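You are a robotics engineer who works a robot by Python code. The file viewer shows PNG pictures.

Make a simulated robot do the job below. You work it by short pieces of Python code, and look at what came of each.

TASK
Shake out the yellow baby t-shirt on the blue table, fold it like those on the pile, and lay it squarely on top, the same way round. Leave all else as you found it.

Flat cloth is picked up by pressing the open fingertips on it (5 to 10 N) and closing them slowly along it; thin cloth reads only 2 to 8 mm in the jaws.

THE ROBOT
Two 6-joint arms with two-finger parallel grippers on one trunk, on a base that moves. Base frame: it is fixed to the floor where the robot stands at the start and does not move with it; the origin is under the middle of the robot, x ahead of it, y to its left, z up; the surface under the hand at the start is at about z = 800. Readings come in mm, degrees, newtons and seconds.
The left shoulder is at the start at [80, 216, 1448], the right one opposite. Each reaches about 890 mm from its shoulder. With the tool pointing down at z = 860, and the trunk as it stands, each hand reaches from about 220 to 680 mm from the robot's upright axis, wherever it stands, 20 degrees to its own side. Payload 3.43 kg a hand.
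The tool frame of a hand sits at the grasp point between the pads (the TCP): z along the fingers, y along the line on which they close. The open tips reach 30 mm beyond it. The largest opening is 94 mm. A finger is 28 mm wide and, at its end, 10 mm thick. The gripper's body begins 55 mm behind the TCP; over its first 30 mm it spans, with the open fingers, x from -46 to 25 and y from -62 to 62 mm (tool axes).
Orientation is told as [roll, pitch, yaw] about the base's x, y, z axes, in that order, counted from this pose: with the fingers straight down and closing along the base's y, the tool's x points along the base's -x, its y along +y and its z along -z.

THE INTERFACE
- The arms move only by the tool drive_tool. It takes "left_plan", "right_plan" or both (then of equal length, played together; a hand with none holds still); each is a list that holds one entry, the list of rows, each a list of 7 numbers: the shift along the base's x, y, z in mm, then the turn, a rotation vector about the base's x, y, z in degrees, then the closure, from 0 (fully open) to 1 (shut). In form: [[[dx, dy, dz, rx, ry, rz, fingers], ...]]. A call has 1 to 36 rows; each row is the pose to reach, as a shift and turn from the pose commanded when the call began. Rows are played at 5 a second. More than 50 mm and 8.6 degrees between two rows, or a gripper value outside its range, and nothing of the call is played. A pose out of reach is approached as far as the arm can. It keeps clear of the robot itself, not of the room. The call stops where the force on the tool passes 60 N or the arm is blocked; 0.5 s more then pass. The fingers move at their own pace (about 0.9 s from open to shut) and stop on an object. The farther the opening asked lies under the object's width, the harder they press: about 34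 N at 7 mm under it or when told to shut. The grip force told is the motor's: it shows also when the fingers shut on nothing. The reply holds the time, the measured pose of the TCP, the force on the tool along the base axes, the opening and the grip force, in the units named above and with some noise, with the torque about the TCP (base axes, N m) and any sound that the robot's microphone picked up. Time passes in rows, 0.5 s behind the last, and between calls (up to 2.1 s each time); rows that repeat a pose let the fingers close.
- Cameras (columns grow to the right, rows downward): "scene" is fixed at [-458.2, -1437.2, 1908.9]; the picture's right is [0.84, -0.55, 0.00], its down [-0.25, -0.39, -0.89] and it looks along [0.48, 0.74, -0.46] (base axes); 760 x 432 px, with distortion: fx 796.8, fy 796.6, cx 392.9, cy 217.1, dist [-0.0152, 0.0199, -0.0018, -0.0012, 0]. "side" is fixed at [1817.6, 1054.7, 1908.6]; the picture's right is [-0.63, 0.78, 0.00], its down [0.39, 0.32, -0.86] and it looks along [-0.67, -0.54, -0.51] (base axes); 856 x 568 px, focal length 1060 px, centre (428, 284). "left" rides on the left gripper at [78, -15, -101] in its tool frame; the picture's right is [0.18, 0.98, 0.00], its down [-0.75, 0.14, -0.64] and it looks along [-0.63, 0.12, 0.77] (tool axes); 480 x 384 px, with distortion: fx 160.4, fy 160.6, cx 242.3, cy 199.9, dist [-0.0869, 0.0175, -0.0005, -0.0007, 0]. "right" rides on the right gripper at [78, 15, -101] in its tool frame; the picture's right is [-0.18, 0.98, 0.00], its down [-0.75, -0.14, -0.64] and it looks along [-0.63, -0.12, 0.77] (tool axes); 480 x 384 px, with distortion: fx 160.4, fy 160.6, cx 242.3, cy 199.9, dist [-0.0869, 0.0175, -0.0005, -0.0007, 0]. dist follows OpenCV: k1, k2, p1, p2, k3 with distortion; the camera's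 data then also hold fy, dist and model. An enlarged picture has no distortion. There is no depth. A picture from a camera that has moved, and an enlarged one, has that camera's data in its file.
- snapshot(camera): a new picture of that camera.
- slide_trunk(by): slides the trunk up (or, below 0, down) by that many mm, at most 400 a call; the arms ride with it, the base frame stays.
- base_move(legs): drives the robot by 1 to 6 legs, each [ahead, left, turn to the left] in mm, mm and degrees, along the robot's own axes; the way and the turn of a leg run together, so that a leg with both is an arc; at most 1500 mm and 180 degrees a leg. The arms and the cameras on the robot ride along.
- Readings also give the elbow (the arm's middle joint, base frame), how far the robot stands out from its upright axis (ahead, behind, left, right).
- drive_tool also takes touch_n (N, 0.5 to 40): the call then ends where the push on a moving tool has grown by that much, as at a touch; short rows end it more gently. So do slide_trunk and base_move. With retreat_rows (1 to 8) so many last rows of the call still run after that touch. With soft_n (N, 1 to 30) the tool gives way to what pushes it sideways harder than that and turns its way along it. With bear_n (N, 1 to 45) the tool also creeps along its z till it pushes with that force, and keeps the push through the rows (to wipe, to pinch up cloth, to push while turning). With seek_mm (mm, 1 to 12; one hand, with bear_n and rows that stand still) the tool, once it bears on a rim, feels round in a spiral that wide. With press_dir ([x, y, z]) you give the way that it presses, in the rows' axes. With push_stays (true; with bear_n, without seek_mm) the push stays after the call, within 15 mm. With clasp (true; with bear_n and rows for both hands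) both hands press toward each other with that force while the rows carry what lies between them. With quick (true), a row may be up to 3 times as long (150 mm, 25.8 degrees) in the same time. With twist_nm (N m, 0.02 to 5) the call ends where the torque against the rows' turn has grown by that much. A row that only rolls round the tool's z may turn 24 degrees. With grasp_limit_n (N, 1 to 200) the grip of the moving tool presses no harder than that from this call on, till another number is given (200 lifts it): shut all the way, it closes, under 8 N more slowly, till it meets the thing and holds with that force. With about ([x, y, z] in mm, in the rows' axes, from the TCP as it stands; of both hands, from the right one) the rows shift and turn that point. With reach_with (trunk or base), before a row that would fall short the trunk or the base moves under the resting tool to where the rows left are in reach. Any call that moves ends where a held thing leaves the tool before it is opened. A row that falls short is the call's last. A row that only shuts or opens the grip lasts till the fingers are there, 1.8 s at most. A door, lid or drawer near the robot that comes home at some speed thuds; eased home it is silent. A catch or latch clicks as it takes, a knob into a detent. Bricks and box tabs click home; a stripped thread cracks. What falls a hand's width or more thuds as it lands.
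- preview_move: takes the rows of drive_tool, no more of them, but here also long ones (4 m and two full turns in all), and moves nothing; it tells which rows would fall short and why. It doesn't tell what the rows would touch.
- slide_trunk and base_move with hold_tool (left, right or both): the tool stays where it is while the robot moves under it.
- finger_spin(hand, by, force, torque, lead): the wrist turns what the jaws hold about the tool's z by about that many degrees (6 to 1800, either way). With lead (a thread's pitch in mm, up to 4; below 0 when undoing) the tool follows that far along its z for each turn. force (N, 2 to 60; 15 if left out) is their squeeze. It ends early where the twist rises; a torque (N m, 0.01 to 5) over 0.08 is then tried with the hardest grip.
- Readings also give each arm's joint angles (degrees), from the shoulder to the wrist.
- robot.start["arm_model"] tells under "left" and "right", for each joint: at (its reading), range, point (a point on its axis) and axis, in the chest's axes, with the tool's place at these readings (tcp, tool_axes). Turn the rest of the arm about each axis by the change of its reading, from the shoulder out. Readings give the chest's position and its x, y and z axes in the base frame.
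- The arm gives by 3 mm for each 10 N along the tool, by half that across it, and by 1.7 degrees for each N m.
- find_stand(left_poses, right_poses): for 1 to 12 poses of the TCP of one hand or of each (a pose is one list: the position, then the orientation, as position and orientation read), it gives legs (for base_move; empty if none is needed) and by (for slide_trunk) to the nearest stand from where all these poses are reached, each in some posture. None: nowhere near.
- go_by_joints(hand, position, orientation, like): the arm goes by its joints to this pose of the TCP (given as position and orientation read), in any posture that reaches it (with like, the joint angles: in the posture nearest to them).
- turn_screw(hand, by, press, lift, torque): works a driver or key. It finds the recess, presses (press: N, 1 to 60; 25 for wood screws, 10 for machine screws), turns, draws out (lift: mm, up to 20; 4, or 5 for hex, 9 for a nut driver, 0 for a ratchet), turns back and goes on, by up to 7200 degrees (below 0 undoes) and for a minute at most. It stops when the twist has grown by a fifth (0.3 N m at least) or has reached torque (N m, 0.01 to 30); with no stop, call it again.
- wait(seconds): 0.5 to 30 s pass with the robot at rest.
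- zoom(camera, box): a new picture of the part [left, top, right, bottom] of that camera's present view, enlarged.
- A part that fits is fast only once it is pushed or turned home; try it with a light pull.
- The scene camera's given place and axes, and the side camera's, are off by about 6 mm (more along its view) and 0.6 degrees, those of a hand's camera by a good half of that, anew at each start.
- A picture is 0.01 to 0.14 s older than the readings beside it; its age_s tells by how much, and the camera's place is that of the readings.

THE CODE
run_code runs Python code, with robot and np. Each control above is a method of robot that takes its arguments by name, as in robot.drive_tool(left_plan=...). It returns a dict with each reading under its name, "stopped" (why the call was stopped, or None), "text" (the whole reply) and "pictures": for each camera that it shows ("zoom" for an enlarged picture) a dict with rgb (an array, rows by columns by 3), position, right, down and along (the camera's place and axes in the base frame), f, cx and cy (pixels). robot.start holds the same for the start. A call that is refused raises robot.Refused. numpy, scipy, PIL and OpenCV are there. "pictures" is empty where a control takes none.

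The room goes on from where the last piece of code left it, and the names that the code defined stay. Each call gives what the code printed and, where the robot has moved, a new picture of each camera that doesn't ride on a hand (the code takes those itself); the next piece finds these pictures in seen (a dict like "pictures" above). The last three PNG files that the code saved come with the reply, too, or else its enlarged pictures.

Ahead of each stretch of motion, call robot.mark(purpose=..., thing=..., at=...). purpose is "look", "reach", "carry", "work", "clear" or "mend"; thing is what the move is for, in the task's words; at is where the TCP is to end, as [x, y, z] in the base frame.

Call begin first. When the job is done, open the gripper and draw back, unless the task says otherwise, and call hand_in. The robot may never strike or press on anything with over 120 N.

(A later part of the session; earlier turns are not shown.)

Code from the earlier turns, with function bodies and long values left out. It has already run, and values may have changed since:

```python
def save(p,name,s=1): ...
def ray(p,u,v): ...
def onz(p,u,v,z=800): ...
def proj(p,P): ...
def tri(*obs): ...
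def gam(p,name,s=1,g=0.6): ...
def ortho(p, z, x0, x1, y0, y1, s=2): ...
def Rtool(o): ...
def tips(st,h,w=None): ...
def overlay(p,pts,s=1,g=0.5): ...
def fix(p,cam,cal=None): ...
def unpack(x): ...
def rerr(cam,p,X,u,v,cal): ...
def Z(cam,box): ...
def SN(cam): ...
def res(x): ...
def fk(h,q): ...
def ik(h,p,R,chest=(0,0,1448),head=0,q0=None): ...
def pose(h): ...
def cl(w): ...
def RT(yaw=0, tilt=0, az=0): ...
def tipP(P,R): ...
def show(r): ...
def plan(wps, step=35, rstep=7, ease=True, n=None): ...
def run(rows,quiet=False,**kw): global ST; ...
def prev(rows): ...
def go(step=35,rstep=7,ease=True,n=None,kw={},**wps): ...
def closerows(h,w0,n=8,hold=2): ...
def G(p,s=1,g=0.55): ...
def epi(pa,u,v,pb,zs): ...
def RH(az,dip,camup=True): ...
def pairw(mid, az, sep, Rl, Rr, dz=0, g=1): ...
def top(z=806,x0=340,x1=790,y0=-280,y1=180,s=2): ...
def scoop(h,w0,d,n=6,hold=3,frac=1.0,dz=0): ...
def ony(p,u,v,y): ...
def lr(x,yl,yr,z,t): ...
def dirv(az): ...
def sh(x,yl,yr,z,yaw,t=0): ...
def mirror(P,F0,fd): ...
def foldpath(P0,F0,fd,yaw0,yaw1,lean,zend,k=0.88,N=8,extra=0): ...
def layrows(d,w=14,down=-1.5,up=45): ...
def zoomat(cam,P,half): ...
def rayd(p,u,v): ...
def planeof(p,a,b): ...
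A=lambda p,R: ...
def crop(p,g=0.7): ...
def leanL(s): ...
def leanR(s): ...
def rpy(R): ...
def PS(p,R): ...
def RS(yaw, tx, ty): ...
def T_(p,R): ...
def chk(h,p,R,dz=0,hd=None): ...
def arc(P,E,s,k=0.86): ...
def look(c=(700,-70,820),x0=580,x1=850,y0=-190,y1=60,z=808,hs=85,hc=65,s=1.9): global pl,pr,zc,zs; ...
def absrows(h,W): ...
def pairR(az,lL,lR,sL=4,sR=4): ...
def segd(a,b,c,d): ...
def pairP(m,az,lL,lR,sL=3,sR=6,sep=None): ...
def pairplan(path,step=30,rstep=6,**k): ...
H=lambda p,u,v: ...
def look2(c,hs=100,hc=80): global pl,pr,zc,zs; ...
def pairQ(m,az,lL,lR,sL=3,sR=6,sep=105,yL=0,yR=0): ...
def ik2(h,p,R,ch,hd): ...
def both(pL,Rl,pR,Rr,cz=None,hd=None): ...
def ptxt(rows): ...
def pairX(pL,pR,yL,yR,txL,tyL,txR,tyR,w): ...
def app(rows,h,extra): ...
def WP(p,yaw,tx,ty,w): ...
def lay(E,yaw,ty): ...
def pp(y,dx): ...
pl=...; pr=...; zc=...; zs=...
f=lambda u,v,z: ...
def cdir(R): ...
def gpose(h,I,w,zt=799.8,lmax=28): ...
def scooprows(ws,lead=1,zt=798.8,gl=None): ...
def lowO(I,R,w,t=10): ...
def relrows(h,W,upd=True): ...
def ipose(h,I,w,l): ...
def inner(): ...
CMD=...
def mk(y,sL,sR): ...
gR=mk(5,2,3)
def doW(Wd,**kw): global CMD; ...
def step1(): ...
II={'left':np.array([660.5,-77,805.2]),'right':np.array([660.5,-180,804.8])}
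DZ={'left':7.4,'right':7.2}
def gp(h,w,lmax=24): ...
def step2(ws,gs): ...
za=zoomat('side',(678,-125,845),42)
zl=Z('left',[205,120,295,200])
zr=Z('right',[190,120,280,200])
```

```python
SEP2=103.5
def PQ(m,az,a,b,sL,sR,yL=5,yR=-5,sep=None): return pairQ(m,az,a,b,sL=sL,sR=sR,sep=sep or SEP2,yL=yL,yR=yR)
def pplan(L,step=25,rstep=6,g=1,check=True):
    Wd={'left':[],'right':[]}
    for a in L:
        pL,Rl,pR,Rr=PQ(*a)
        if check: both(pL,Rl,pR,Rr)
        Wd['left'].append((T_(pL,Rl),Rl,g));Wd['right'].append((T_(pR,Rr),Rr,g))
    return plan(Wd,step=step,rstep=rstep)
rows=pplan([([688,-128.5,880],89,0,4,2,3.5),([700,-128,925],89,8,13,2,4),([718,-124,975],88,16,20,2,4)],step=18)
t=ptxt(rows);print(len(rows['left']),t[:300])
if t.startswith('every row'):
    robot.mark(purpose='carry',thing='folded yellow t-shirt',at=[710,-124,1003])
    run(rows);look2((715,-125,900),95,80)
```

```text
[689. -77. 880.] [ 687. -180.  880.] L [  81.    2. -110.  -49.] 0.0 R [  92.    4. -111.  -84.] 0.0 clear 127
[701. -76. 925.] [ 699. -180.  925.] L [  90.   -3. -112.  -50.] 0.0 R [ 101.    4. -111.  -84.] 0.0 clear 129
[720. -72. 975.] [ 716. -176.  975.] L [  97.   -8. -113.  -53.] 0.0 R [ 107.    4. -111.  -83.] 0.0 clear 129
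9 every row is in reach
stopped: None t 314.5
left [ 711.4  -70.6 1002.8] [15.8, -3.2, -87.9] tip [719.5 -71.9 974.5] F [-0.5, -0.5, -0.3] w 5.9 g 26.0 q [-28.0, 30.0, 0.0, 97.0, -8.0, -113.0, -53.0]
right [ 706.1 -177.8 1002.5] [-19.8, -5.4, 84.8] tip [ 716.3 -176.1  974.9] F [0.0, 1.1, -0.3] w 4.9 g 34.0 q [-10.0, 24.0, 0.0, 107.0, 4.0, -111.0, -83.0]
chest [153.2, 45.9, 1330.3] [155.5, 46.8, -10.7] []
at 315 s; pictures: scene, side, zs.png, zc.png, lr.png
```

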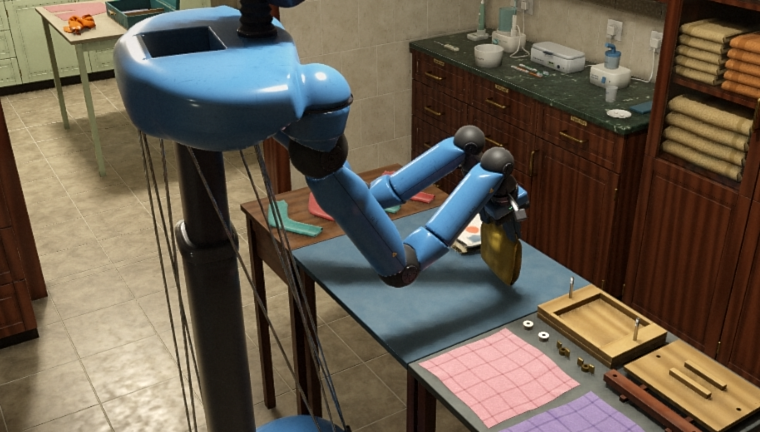

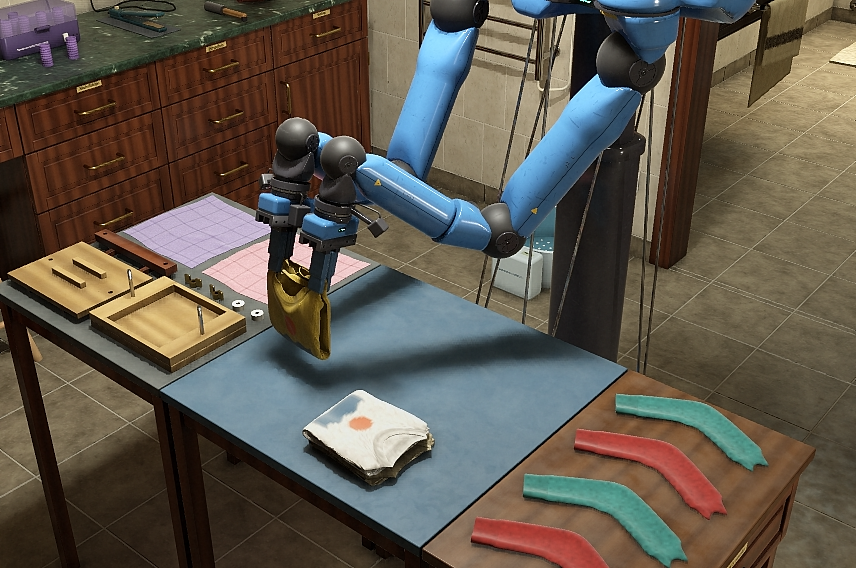

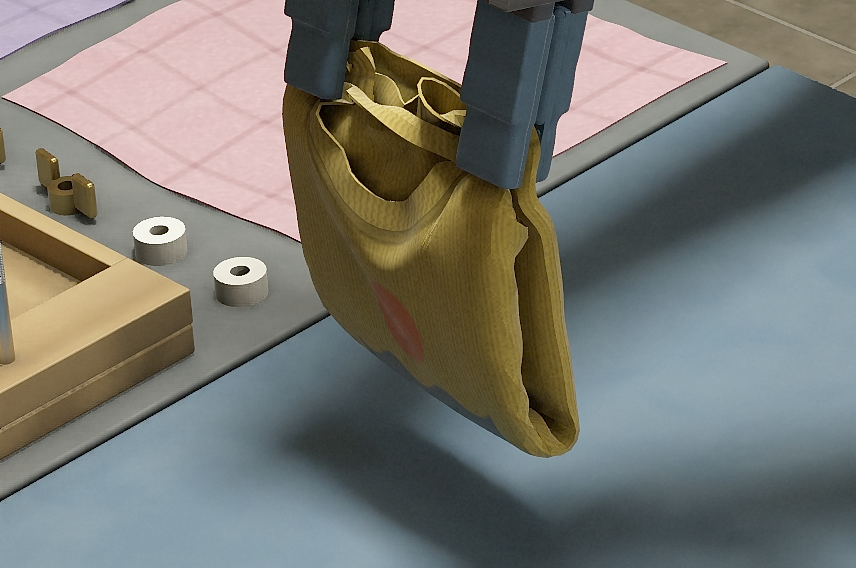

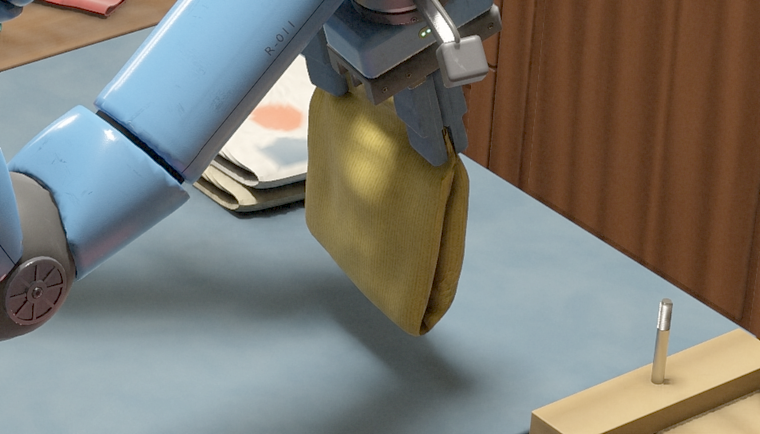

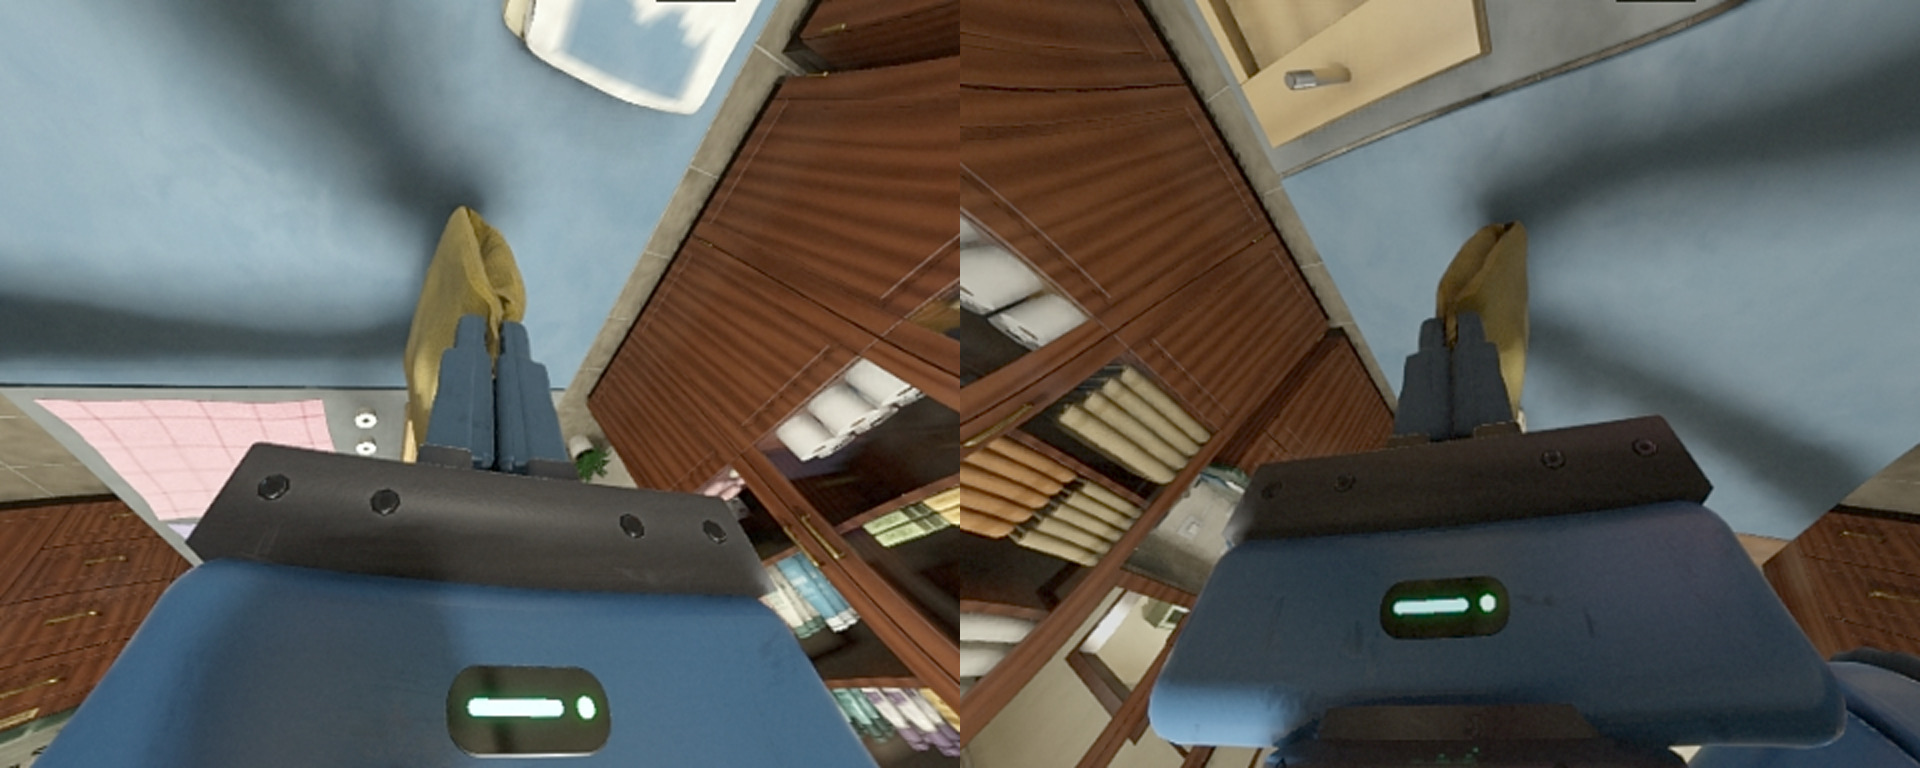

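```python
print('L',tri((zs,555,453),H(pl,468,209)));print('R',tri((zc,422,334),H(pr,545,225)))
print('L scene',tri((zs,548,456),(zc,308,228)))
L1=[([738,-105,995],78,18,20,2,6),([765,-75,1003],58,18,14,1,10),([790,-38,1004],36,17,3,-1,13),([810,0,1003],16,16,-8,-2,15),([821,32,1000],0.5,14,-14,-2,14)]
rows=pplan(L1,step=22,rstep=5.5)
print(len(rows['left']),ptxt(rows)[:400])
for a in (([821,45,975],0.5,18,-12,-2,14),([821,90,950],0.5,22,-8,-2,14),([821,130,915],0.5,26,-4,-2,14),([821,165,870],0.5,30,0,-2,14),([821,175,848],0.5,30,0,-2,14)):
    both(*PQ(*a));both(*PQ(*a),cz=1290)
```

```text
L (array([729.4, -42.8, 858.3]), [1.6, 1.6])
R (array([ 714.7, -180.1,  838.5]), [4.2, 4.2])
L scene (array([723.1, -48. , 851. ]), [2.3, 2.3])
[749. -54. 995.] [ 727. -156.  995.] L [  98.   -5. -112.  -66.] 0.0 R [ 106.    1. -112.  -71.] 0.0 clear 136
[ 792.  -31. 1003.] [ 738. -119. 1003.] L [  92.    3. -110.  -89.] 0.0 R [ 101.   -1. -115.  -48.] 0.4 clear 148
[ 832.   -8. 1004.] [ 748.  -68. 1004.] L [  82.    9. -108. -114.] 0.0 R [  93.    3. -115.  -19.] 3.2 clear 153
[ 860.   14. 1003.] [ 760.  -14. 1003.] L [  71.   13. -107. -137.] 0.0 R [  88.    9. -111.    7.] 0.0 clear 153
[ 873.   32. 1000.] [ 769.   32. 1000.] L [  62.   14. -107. -155.] 0.0 R [  84.    9. -106.   27.] 0.0 clear 133
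19 right hand would fall short: row 9, 10, 11 (row 9: joint 5 at its end (1 is at the shoulder); short by 10.0 mm and 5.0 degrees; no clear posture reaches the last pose from here; it does with the base -141.0 mm ahead and 141.0 to the left and the trunk moved by -150.0; with reach_with the robot looks for a place from which the rows are in reach)
[873.  45. 975.] [769.  45. 975.] L [  62.   18. -104. -157.] 0.0 R [  81.    7. -102.   27.] 0.0 clear 138
[873.  45. 975.] [769.  45. 975.] L [  65.   18. -109. -155.] 0.0 R [  83.    7. -108.   28.] 0.0 clear 135
[873.  90. 950.] [769.  90. 950.] L [  63.   22. -103. -162.] 0.0 R [ 72.   1. -97.  30.] 0.0 clear 129
[873.  90. 950.] [769.  90. 950.] L [  67.   23. -108. -160.] 0.0 R [  75.    1. -103.   31.] 0.0 clear 127
[873. 130. 915.] [769. 130. 915.] L [  60.   26.  -99. -168.] 0.0 R [ 59.  -3. -90.  34.] 0.0 clear 120
[873. 130. 915.] [769. 130. 915.] L [  64.   27. -104. -165.] 0.0 R [ 64.  -3. -96.  34.] 0.0 clear 119
[873. 165. 870.] [769. 165. 870.] L [  54.   29.  -93. -172.] 10.2 R [ 38.  -8. -78.  39.] 0.0 clear 108
[873. 165. 870.] [769. 165. 870.] L [  58.   30.  -99. -172.] 1.3 R [ 46.  -8. -86.  38.] 0.0 clear 109
[873. 175. 848.] [769. 175. 848.] L [  52.   28.  -90. -172.] 17.3 R [ 24.  -8. -69.  41.] 0.0 clear 104
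[873. 175. 848.] [769. 175. 848.] L [  56.   30.  -96. -172.] 8.4 R [ 39.  -8. -80.  39.] 0.0 clear 105
at 315 s; pictures: scene, side
```

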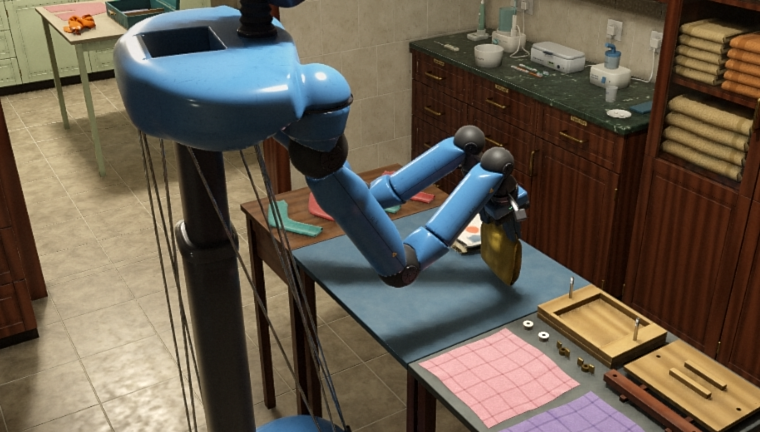

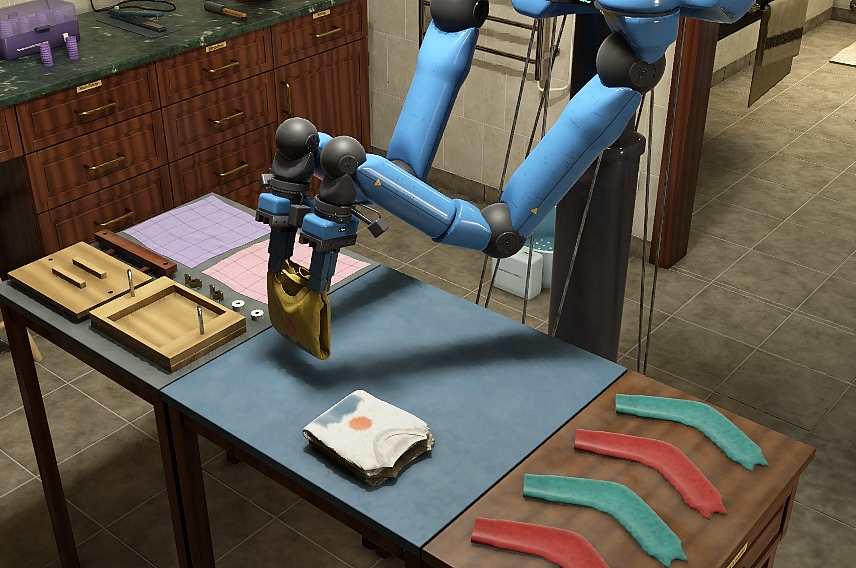

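```python
def onx(p,u,v,x):
    o,d=ray(p,u,v);return (o+d*(x-o[0])/d[0]).round(1)
def ony(p,u,v,y):
    o,d=ray(p,u,v);return (o+d*(y-o[1])/d[1]).round(1)
print(onx(zs,548,457,720),ony(zs,548,457,-53),onx(zc,422,335,714),ony(zc,422,335,-193))
L1=[([738,-105,995],78,18,21,2,6,6,-5),([765,-75,1003],58,18,17,1,11,8,-5),([790,-38,1004],36,17,7,-1,15,10,-5),([810,2,1003],16,16,-6,-2,15,12,-5),([821,42,998],0.5,14,-12,-2,14,14,-5)]
rows=pplan(L1,step=22,rstep=5.5)
t=ptxt(rows);print(len(rows['left']),t[:400])
if t.startswith('every row'):
    robot.mark(purpose='carry',thing='folded yellow t-shirt',at=[821,42,1026])
    run(rows);look2((821,70,900),105,90)
```

```text
[720.  -54.5 845.7] [721.4 -53.  847.1] [ 714.  -174.7  835.7] [ 697.  -193.   851.3]
[749. -54. 995.] [ 727. -156.  995.] L [  98.   -5. -112.  -65.] 0.0 R [ 107.    1. -112.  -71.] 0.0 clear 136
[ 792.  -31. 1003.] [ 738. -119. 1003.] L [  92.    3. -110.  -86.] 0.0 R [ 103.   -2. -113.  -49.] 0.0 clear 150
[ 832.   -8. 1004.] [ 748.  -68. 1004.] L [  82.    9. -108. -109.] 0.0 R [  96.    0. -114.  -21.] 0.0 clear 151
[ 860.   16. 1003.] [ 760.  -12. 1003.] L [  71.   13. -107. -130.] 0.0 R [  88.    7. -111.    7.] 0.0 clear 147
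[873.  42. 998.] [769.  42. 998.] L [  63.   14. -108. -147.] 0.0 R [  82.    7. -106.   27.] 0.0 clear 125
18 every row is in reach
stopped: None t 319.5
left [ 872.4   50.  1027.5] [14.3, -1.2, -165.2] tip [873.7  42.8 998.9] F [-0.5, -1.6, 0.2] w 5.8 g 26.2 q [-3.0, 51.0, 0.0, 64.0, 14.0, -108.0, -146.0]
right [ 762.4   35.8 1025.7] [13.7, -12.5, -7.6] tip [769.5  41.9 997.7] F [2.4, 0.7, -1.0] w 4.9 g 33.8 q [-29.0, 40.0, 0.0, 82.0, 7.0, -106.0, 28.0]
chest [153.1, 46.1, 1330.3] [155.5, 46.8, -10.7] []
at 320 s; pictures: scene, side, zs.png, zc.png, lr.png
```

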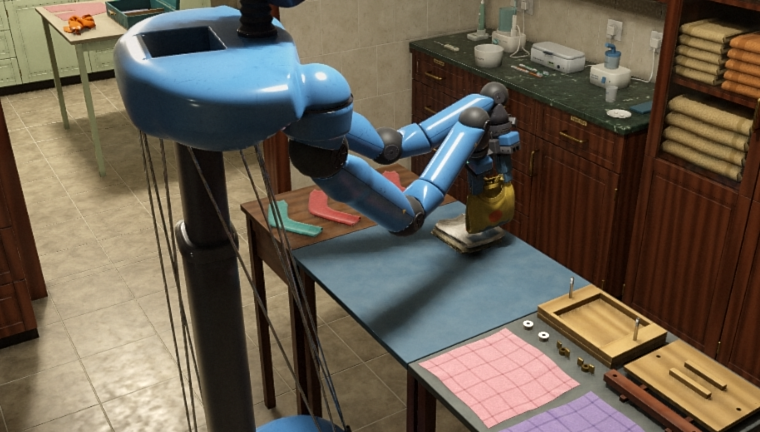

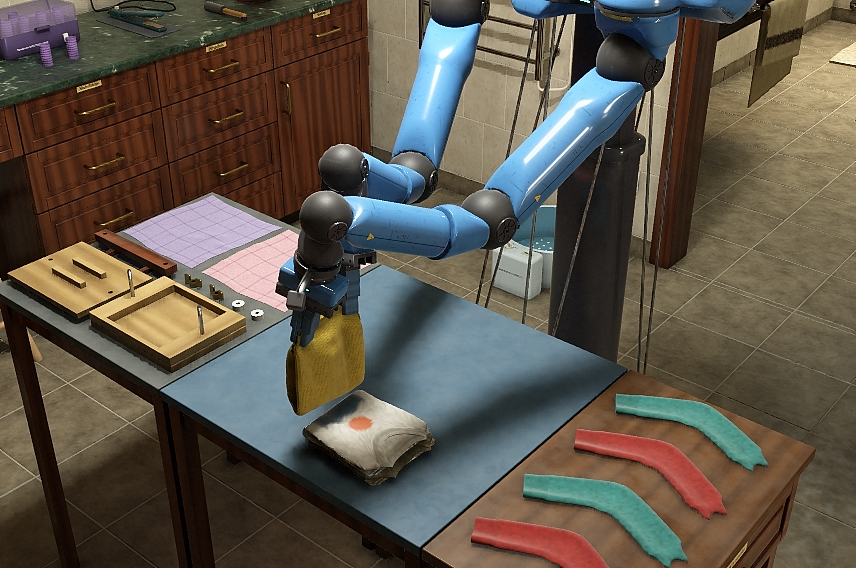

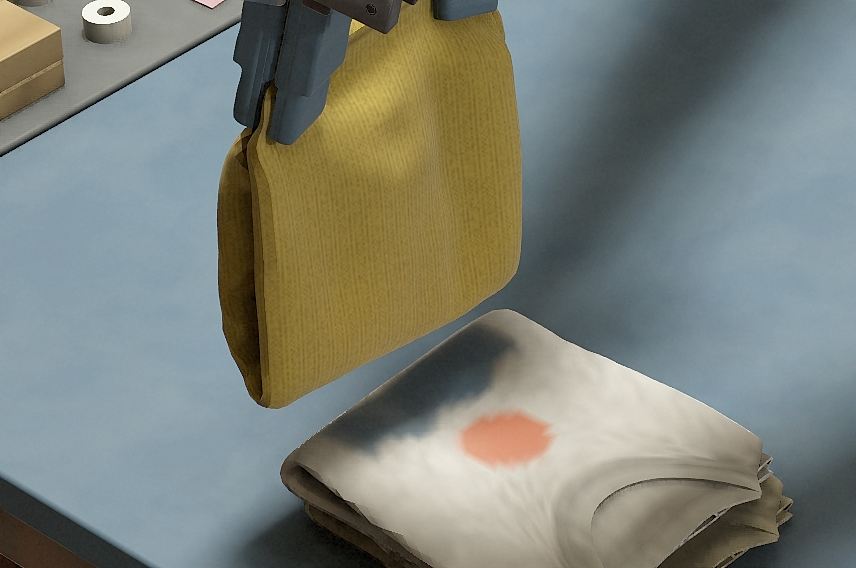

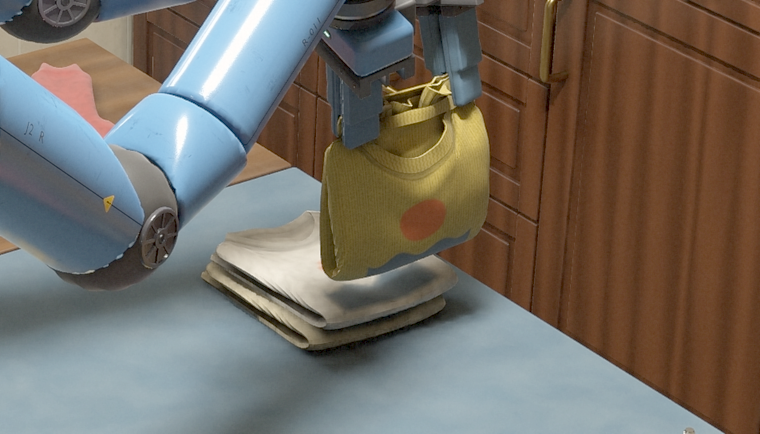

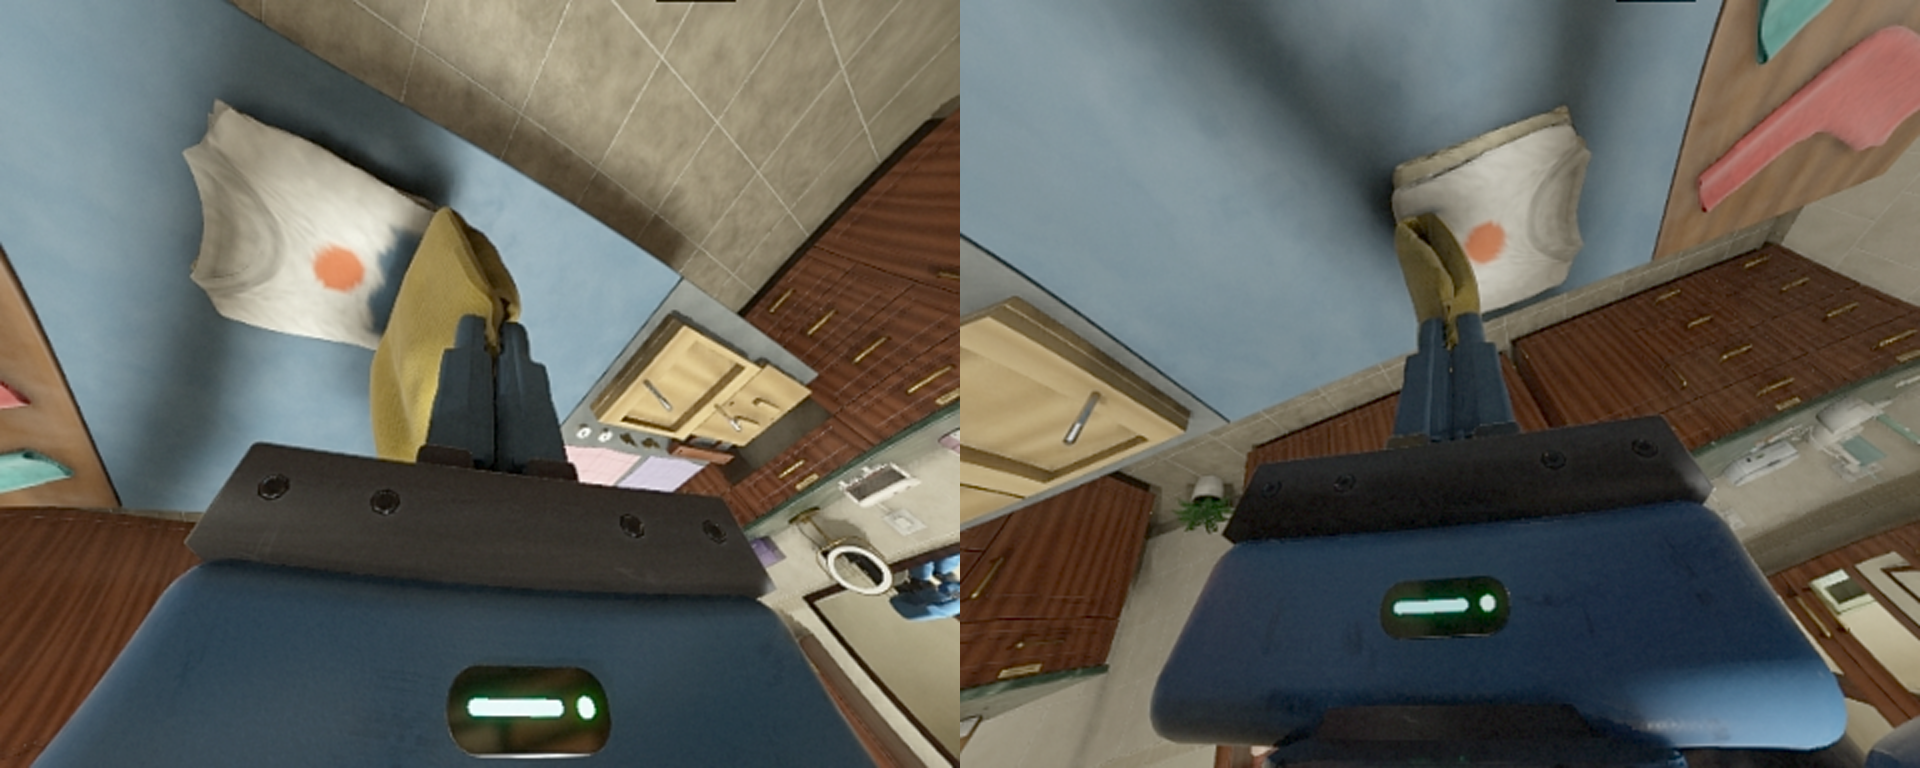

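```python
print('far',tri((zs,268,404),H(pl,446,210)),tri((zs,268,404),(zc,480,229)))
print('near',tri((zc,333,277),H(pr,465,216)),tri((zc,333,277),(zs,514,273)))
print('pile near',tri((zs,505,313),(zc,326,323)),'pile far',tri((zs,284,470),(zc,456,280)))
save({'rgb':np.hstack([G({'rgb':ortho(p,833,720,930,10,250,1.9)},1,0.8) for p in (pl,pr,zc,zs)])},'o.png')
```

```text
far (array([899.6,  53.4, 876. ]), [0.8, 0.8]) (array([903.3,  48.4, 875.2]), [5.4, 5.4])
near (array([766.2,  60. , 865.5]), [1.3, 1.3]) (array([762.6,  59.6, 867.9]), [3.8, 3.8])
pile near (array([751.3,  46.8, 834.8]), [0.7, 0.7]) pile far (array([888.5,  47.7, 832.1]), [0.5, 0.5])
at 320 s; pictures: o.png
```

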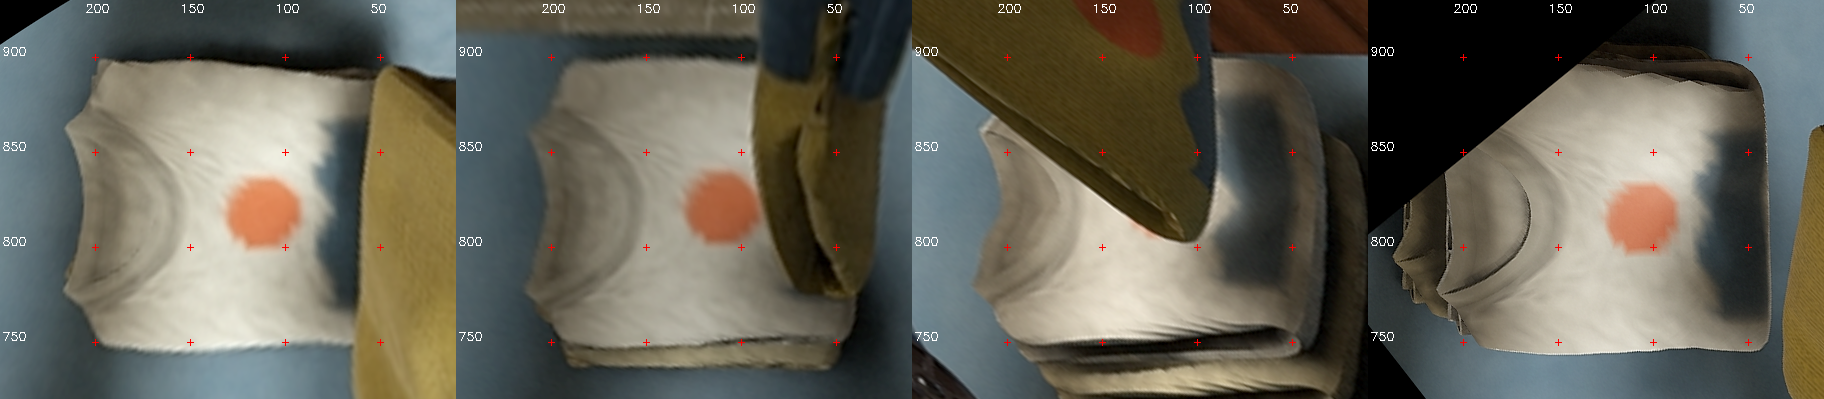

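```python
def PQ(m,az,a,b,sL,sR,yL=5,yR=-5,dzf=0,sep=None):
    pL,Rl,pR,Rr=pairQ(m,az,a,b,sL=sL,sR=sR,sep=sep or SEP2,yL=yL,yR=yR)
    return pL+[0,0,dzf/2],Rl,pR-[0,0,dzf/2],Rr
LA=[([818,22,982],1.5,15,-12,-1,13,14,-5,-4),([817,19,964],1.5,16,-11,-1,13,14,-5,-7),([817,27,952],1,17,-10,-1,13,14,-5,-7)]
LB=[([817,50,947],0,18,-9,-1,13,15,-5,-7),([817,74,938],-1,20,-8,-1,14,16,-5,-6),([818,106,914],-2,23,-6,-1,15,18,-5,-5),([818,131,887],-3,26,-4,-1,15,19,-5,-3),([818,149,858],-3,27,-3,-1,15,20,-5,0)]
rows=pplan(LA+LB,step=12);print(len(rows['left']),ptxt(rows)[:500])
```

```text
[870.  23. 980.] [766.  21. 984.] L [  60.   15. -105. -145.] 0.0 R [  83.    8. -106.   24.] 0.0 clear 135
[869.  20. 960.] [765.  18. 968.] L [  59.   15. -102. -145.] 0.0 R [  82.    7. -104.   24.] 0.0 clear 136
[869.  28. 948.] [765.  26. 956.] L [  58.   16. -101. -147.] 0.0 R [  80.    6. -102.   25.] 0.0 clear 134
[869.  50. 944.] [765.  50. 950.] L [  59.   18. -101. -149.] 0.0 R [  77.    4. -101.   28.] 0.0 clear 128
[869.  73. 935.] [765.  75. 941.] L [  60.   20. -101. -152.] 0.0 R [ 74.   1. -98.  31.] 0.0 clear 124
[870. 104. 912.] [766. 108. 916.] L [  57.   23.  -99. -155.] 0.0 R [ 67.  -2. -92.  35.] 0.0 clear 118
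[870. 128. 886.] [766. 134. 888.] L [  52.   26.  -96. -160.] 0.0 R [ 57.  -5. -86.  39.] 0.0 clear 112
[870. 146. 858.] [766. 152. 858.] L [  46.   27.  -91. -163.] 0.0 R [ 46.  -6. -78.  41.] 0.0 clear 107
21 every row is in reach
at 320 s; pictures: scene, side
```

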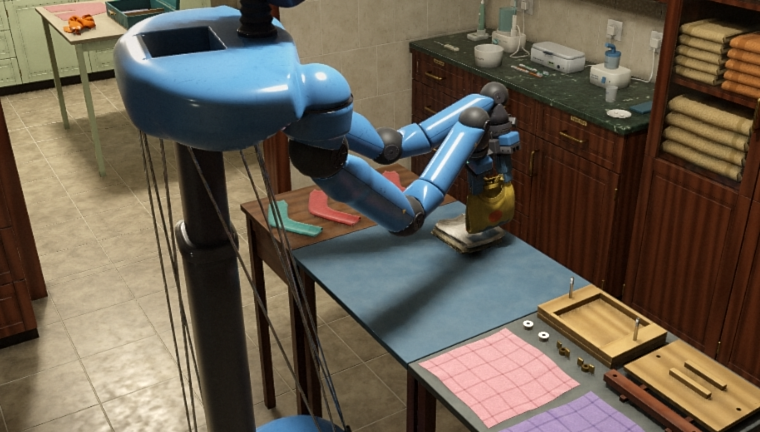

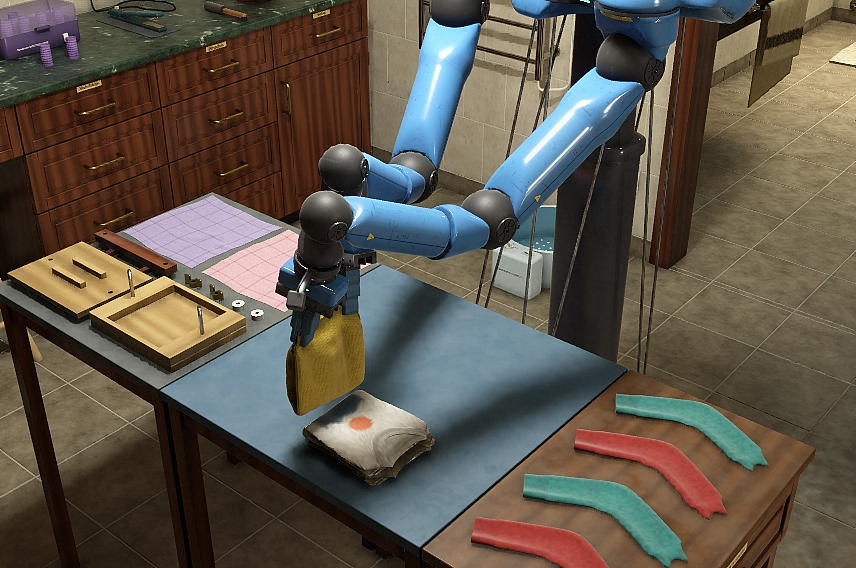

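```python
robot.mark(purpose='carry',thing='folded yellow t-shirt onto the pile',at=[817,27,981])
rows=pplan(LA,step=12,check=False);run(rows);look2((821,60,870),85,70)
```

```text
stopped: None t 321.6
left [867.5  36.3 976. ] [16.5, -3.2, -165.2] tip [868.1  27.8 947.8] F [-1.2, -0.1, 0.4] w 5.8 g 25.7 q [-3.0, 48.0, 0.0, 59.0, 16.0, -101.0, -147.0]
right [759.2  21.3 984.3] [11.2, -11.8, -6.6] tip [765.7  26.3 956. ] F [1.4, 0.0, 0.1] w 4.9 g 34.3 q [-29.0, 38.0, 0.0, 80.0, 6.0, -102.0, 25.0]
chest [153.1, 46.2, 1330.3] [155.5, 46.8, -10.7] []
at 322 s; pictures: scene, side, zs.png, zc.png, lr.png
```

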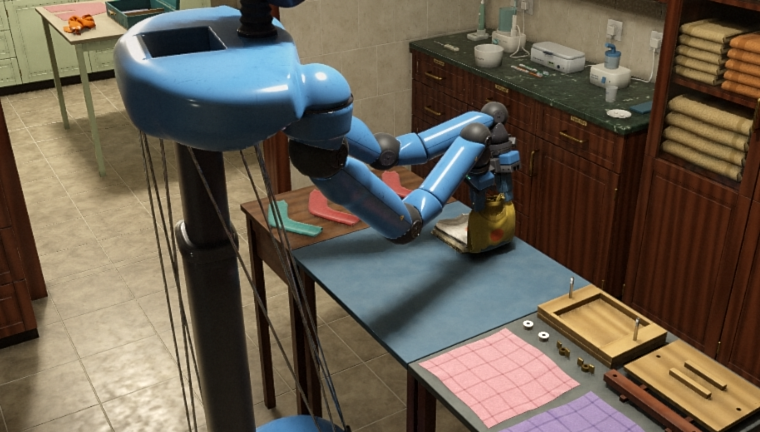

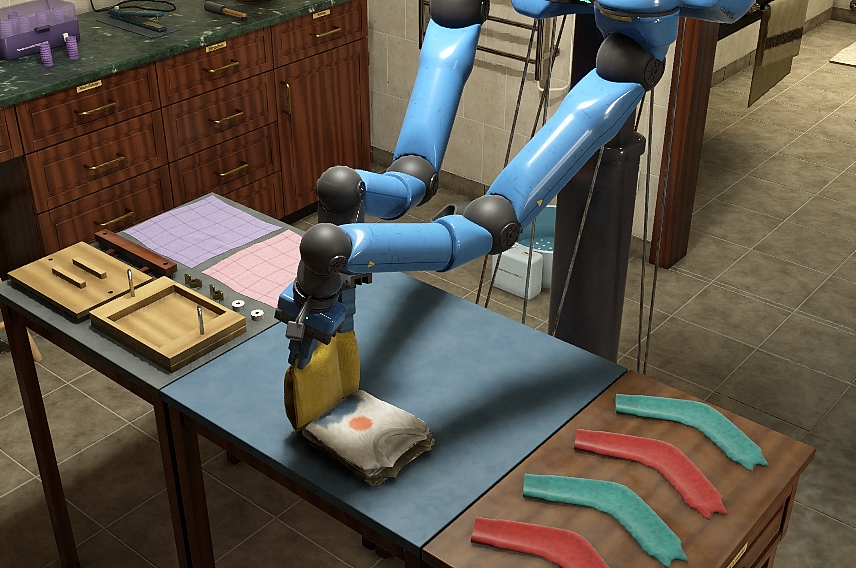

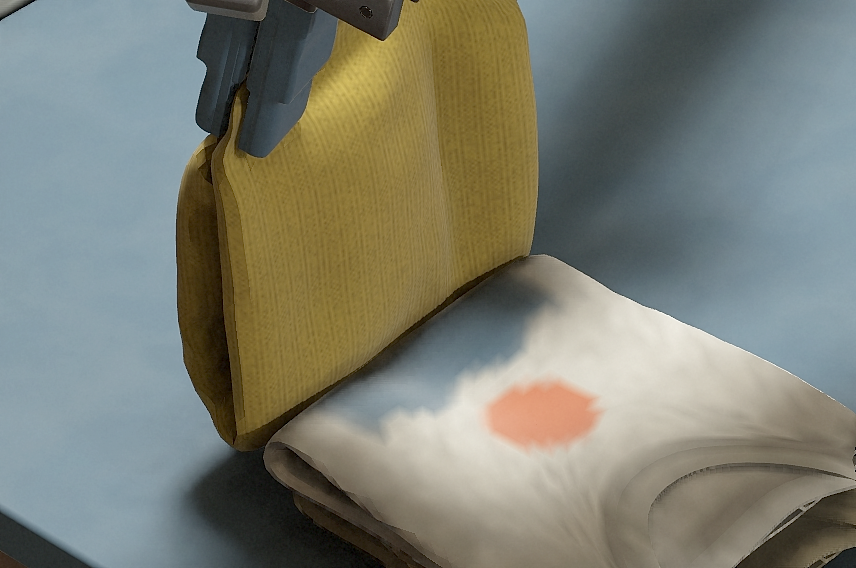

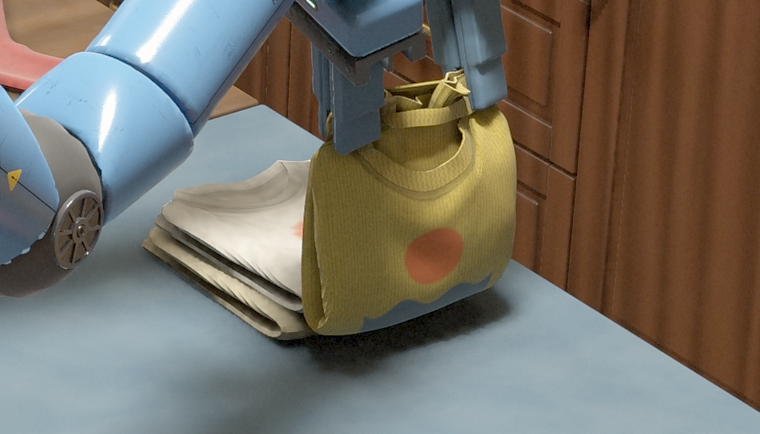

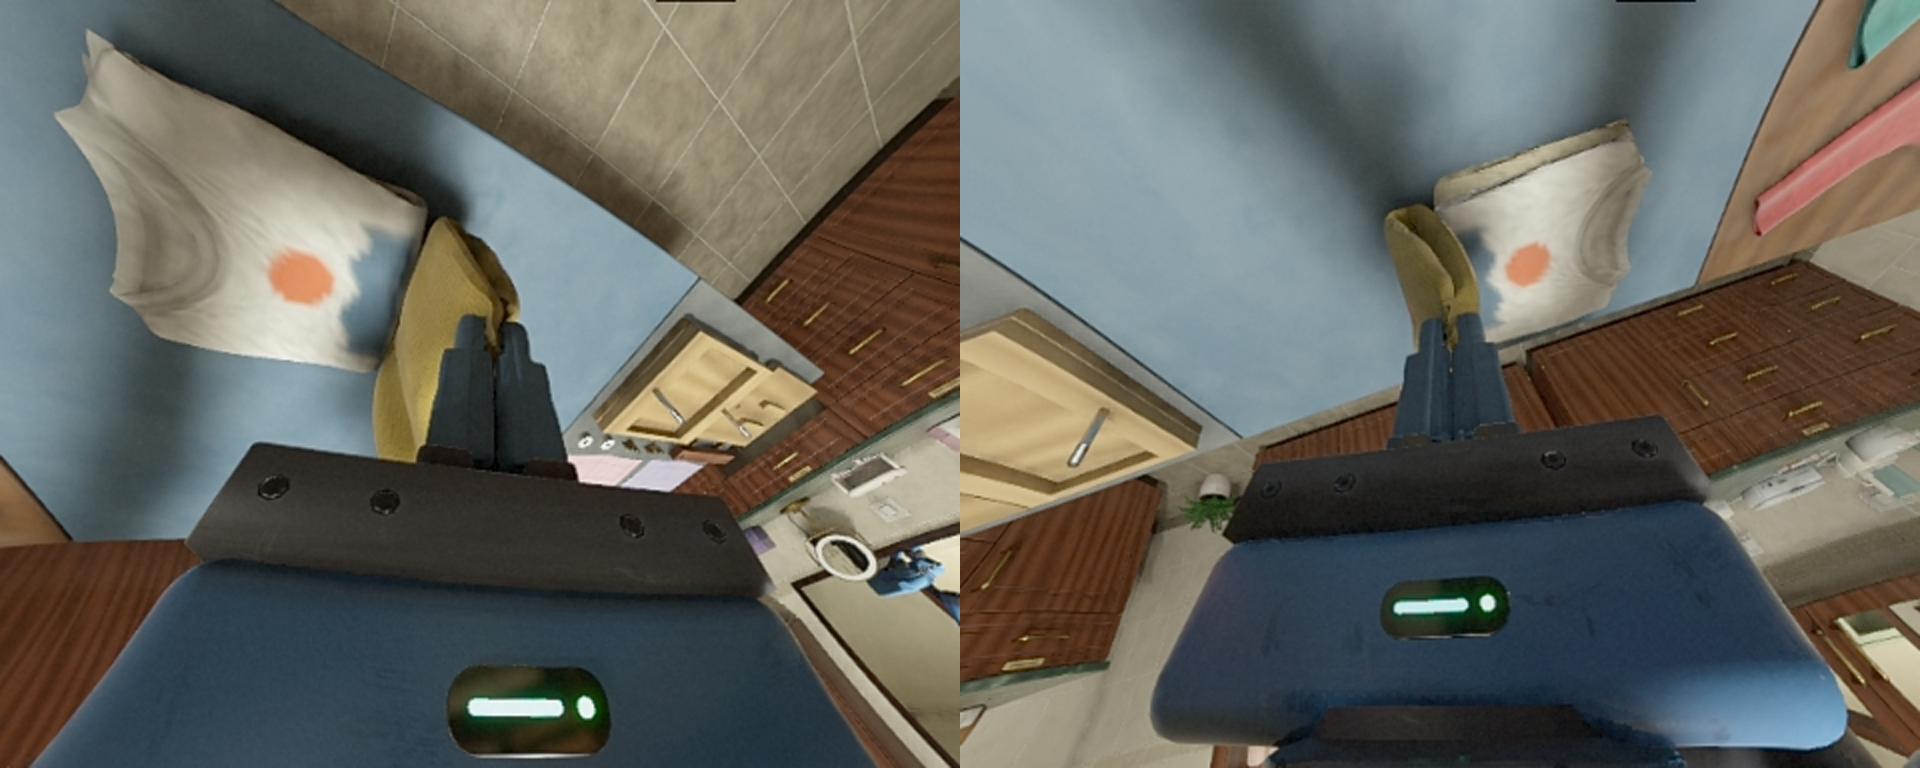

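```python
print('far',tri((zs,240,446),H(pl,441,220)),'near',tri((zc,320,332),H(pr,448,208)))
robot.mark(purpose='carry',thing='folded yellow t-shirt onto the pile',at=[818,149,886])
rows=pplan(LB,step=13,check=False);t=ptxt(rows);print(len(rows['left']),t[:300])
if t.startswith('every row'):
    run(rows);look((821,115,850),720,930,0,250,850,100,80,1.85)
```

```text
far (array([885.5,  33.1, 826.2]), [2.2, 2.2]) near (array([749.8,  28.2, 824.3]), [1.2, 1.2])
14 every row is in reach
stopped: None t 325.6
left [870.3 159.6 885.2] [26.0, -8.4, -165.0] tip [869.9 146.1 859. ] F [-3.4, -0.7, 1.4] w 5.8 g 26.0 q [12.0, 45.0, 0.0, 46.0, 27.0, -92.0, -163.0]
right [757.5 151.1 885.7] [4.1, -14.8, -8.5] tip [765.2 152.1 857.3] F [1.8, 0.3, 2.3] w 4.9 g 34.4 q [-43.0, 46.0, 0.0, 46.0, -7.0, -78.0, 41.0]
chest [153.0, 46.1, 1330.3] [155.5, 46.8, -10.7] []
at 326 s; pictures: scene, side, lr.png, z.png, o.png
```

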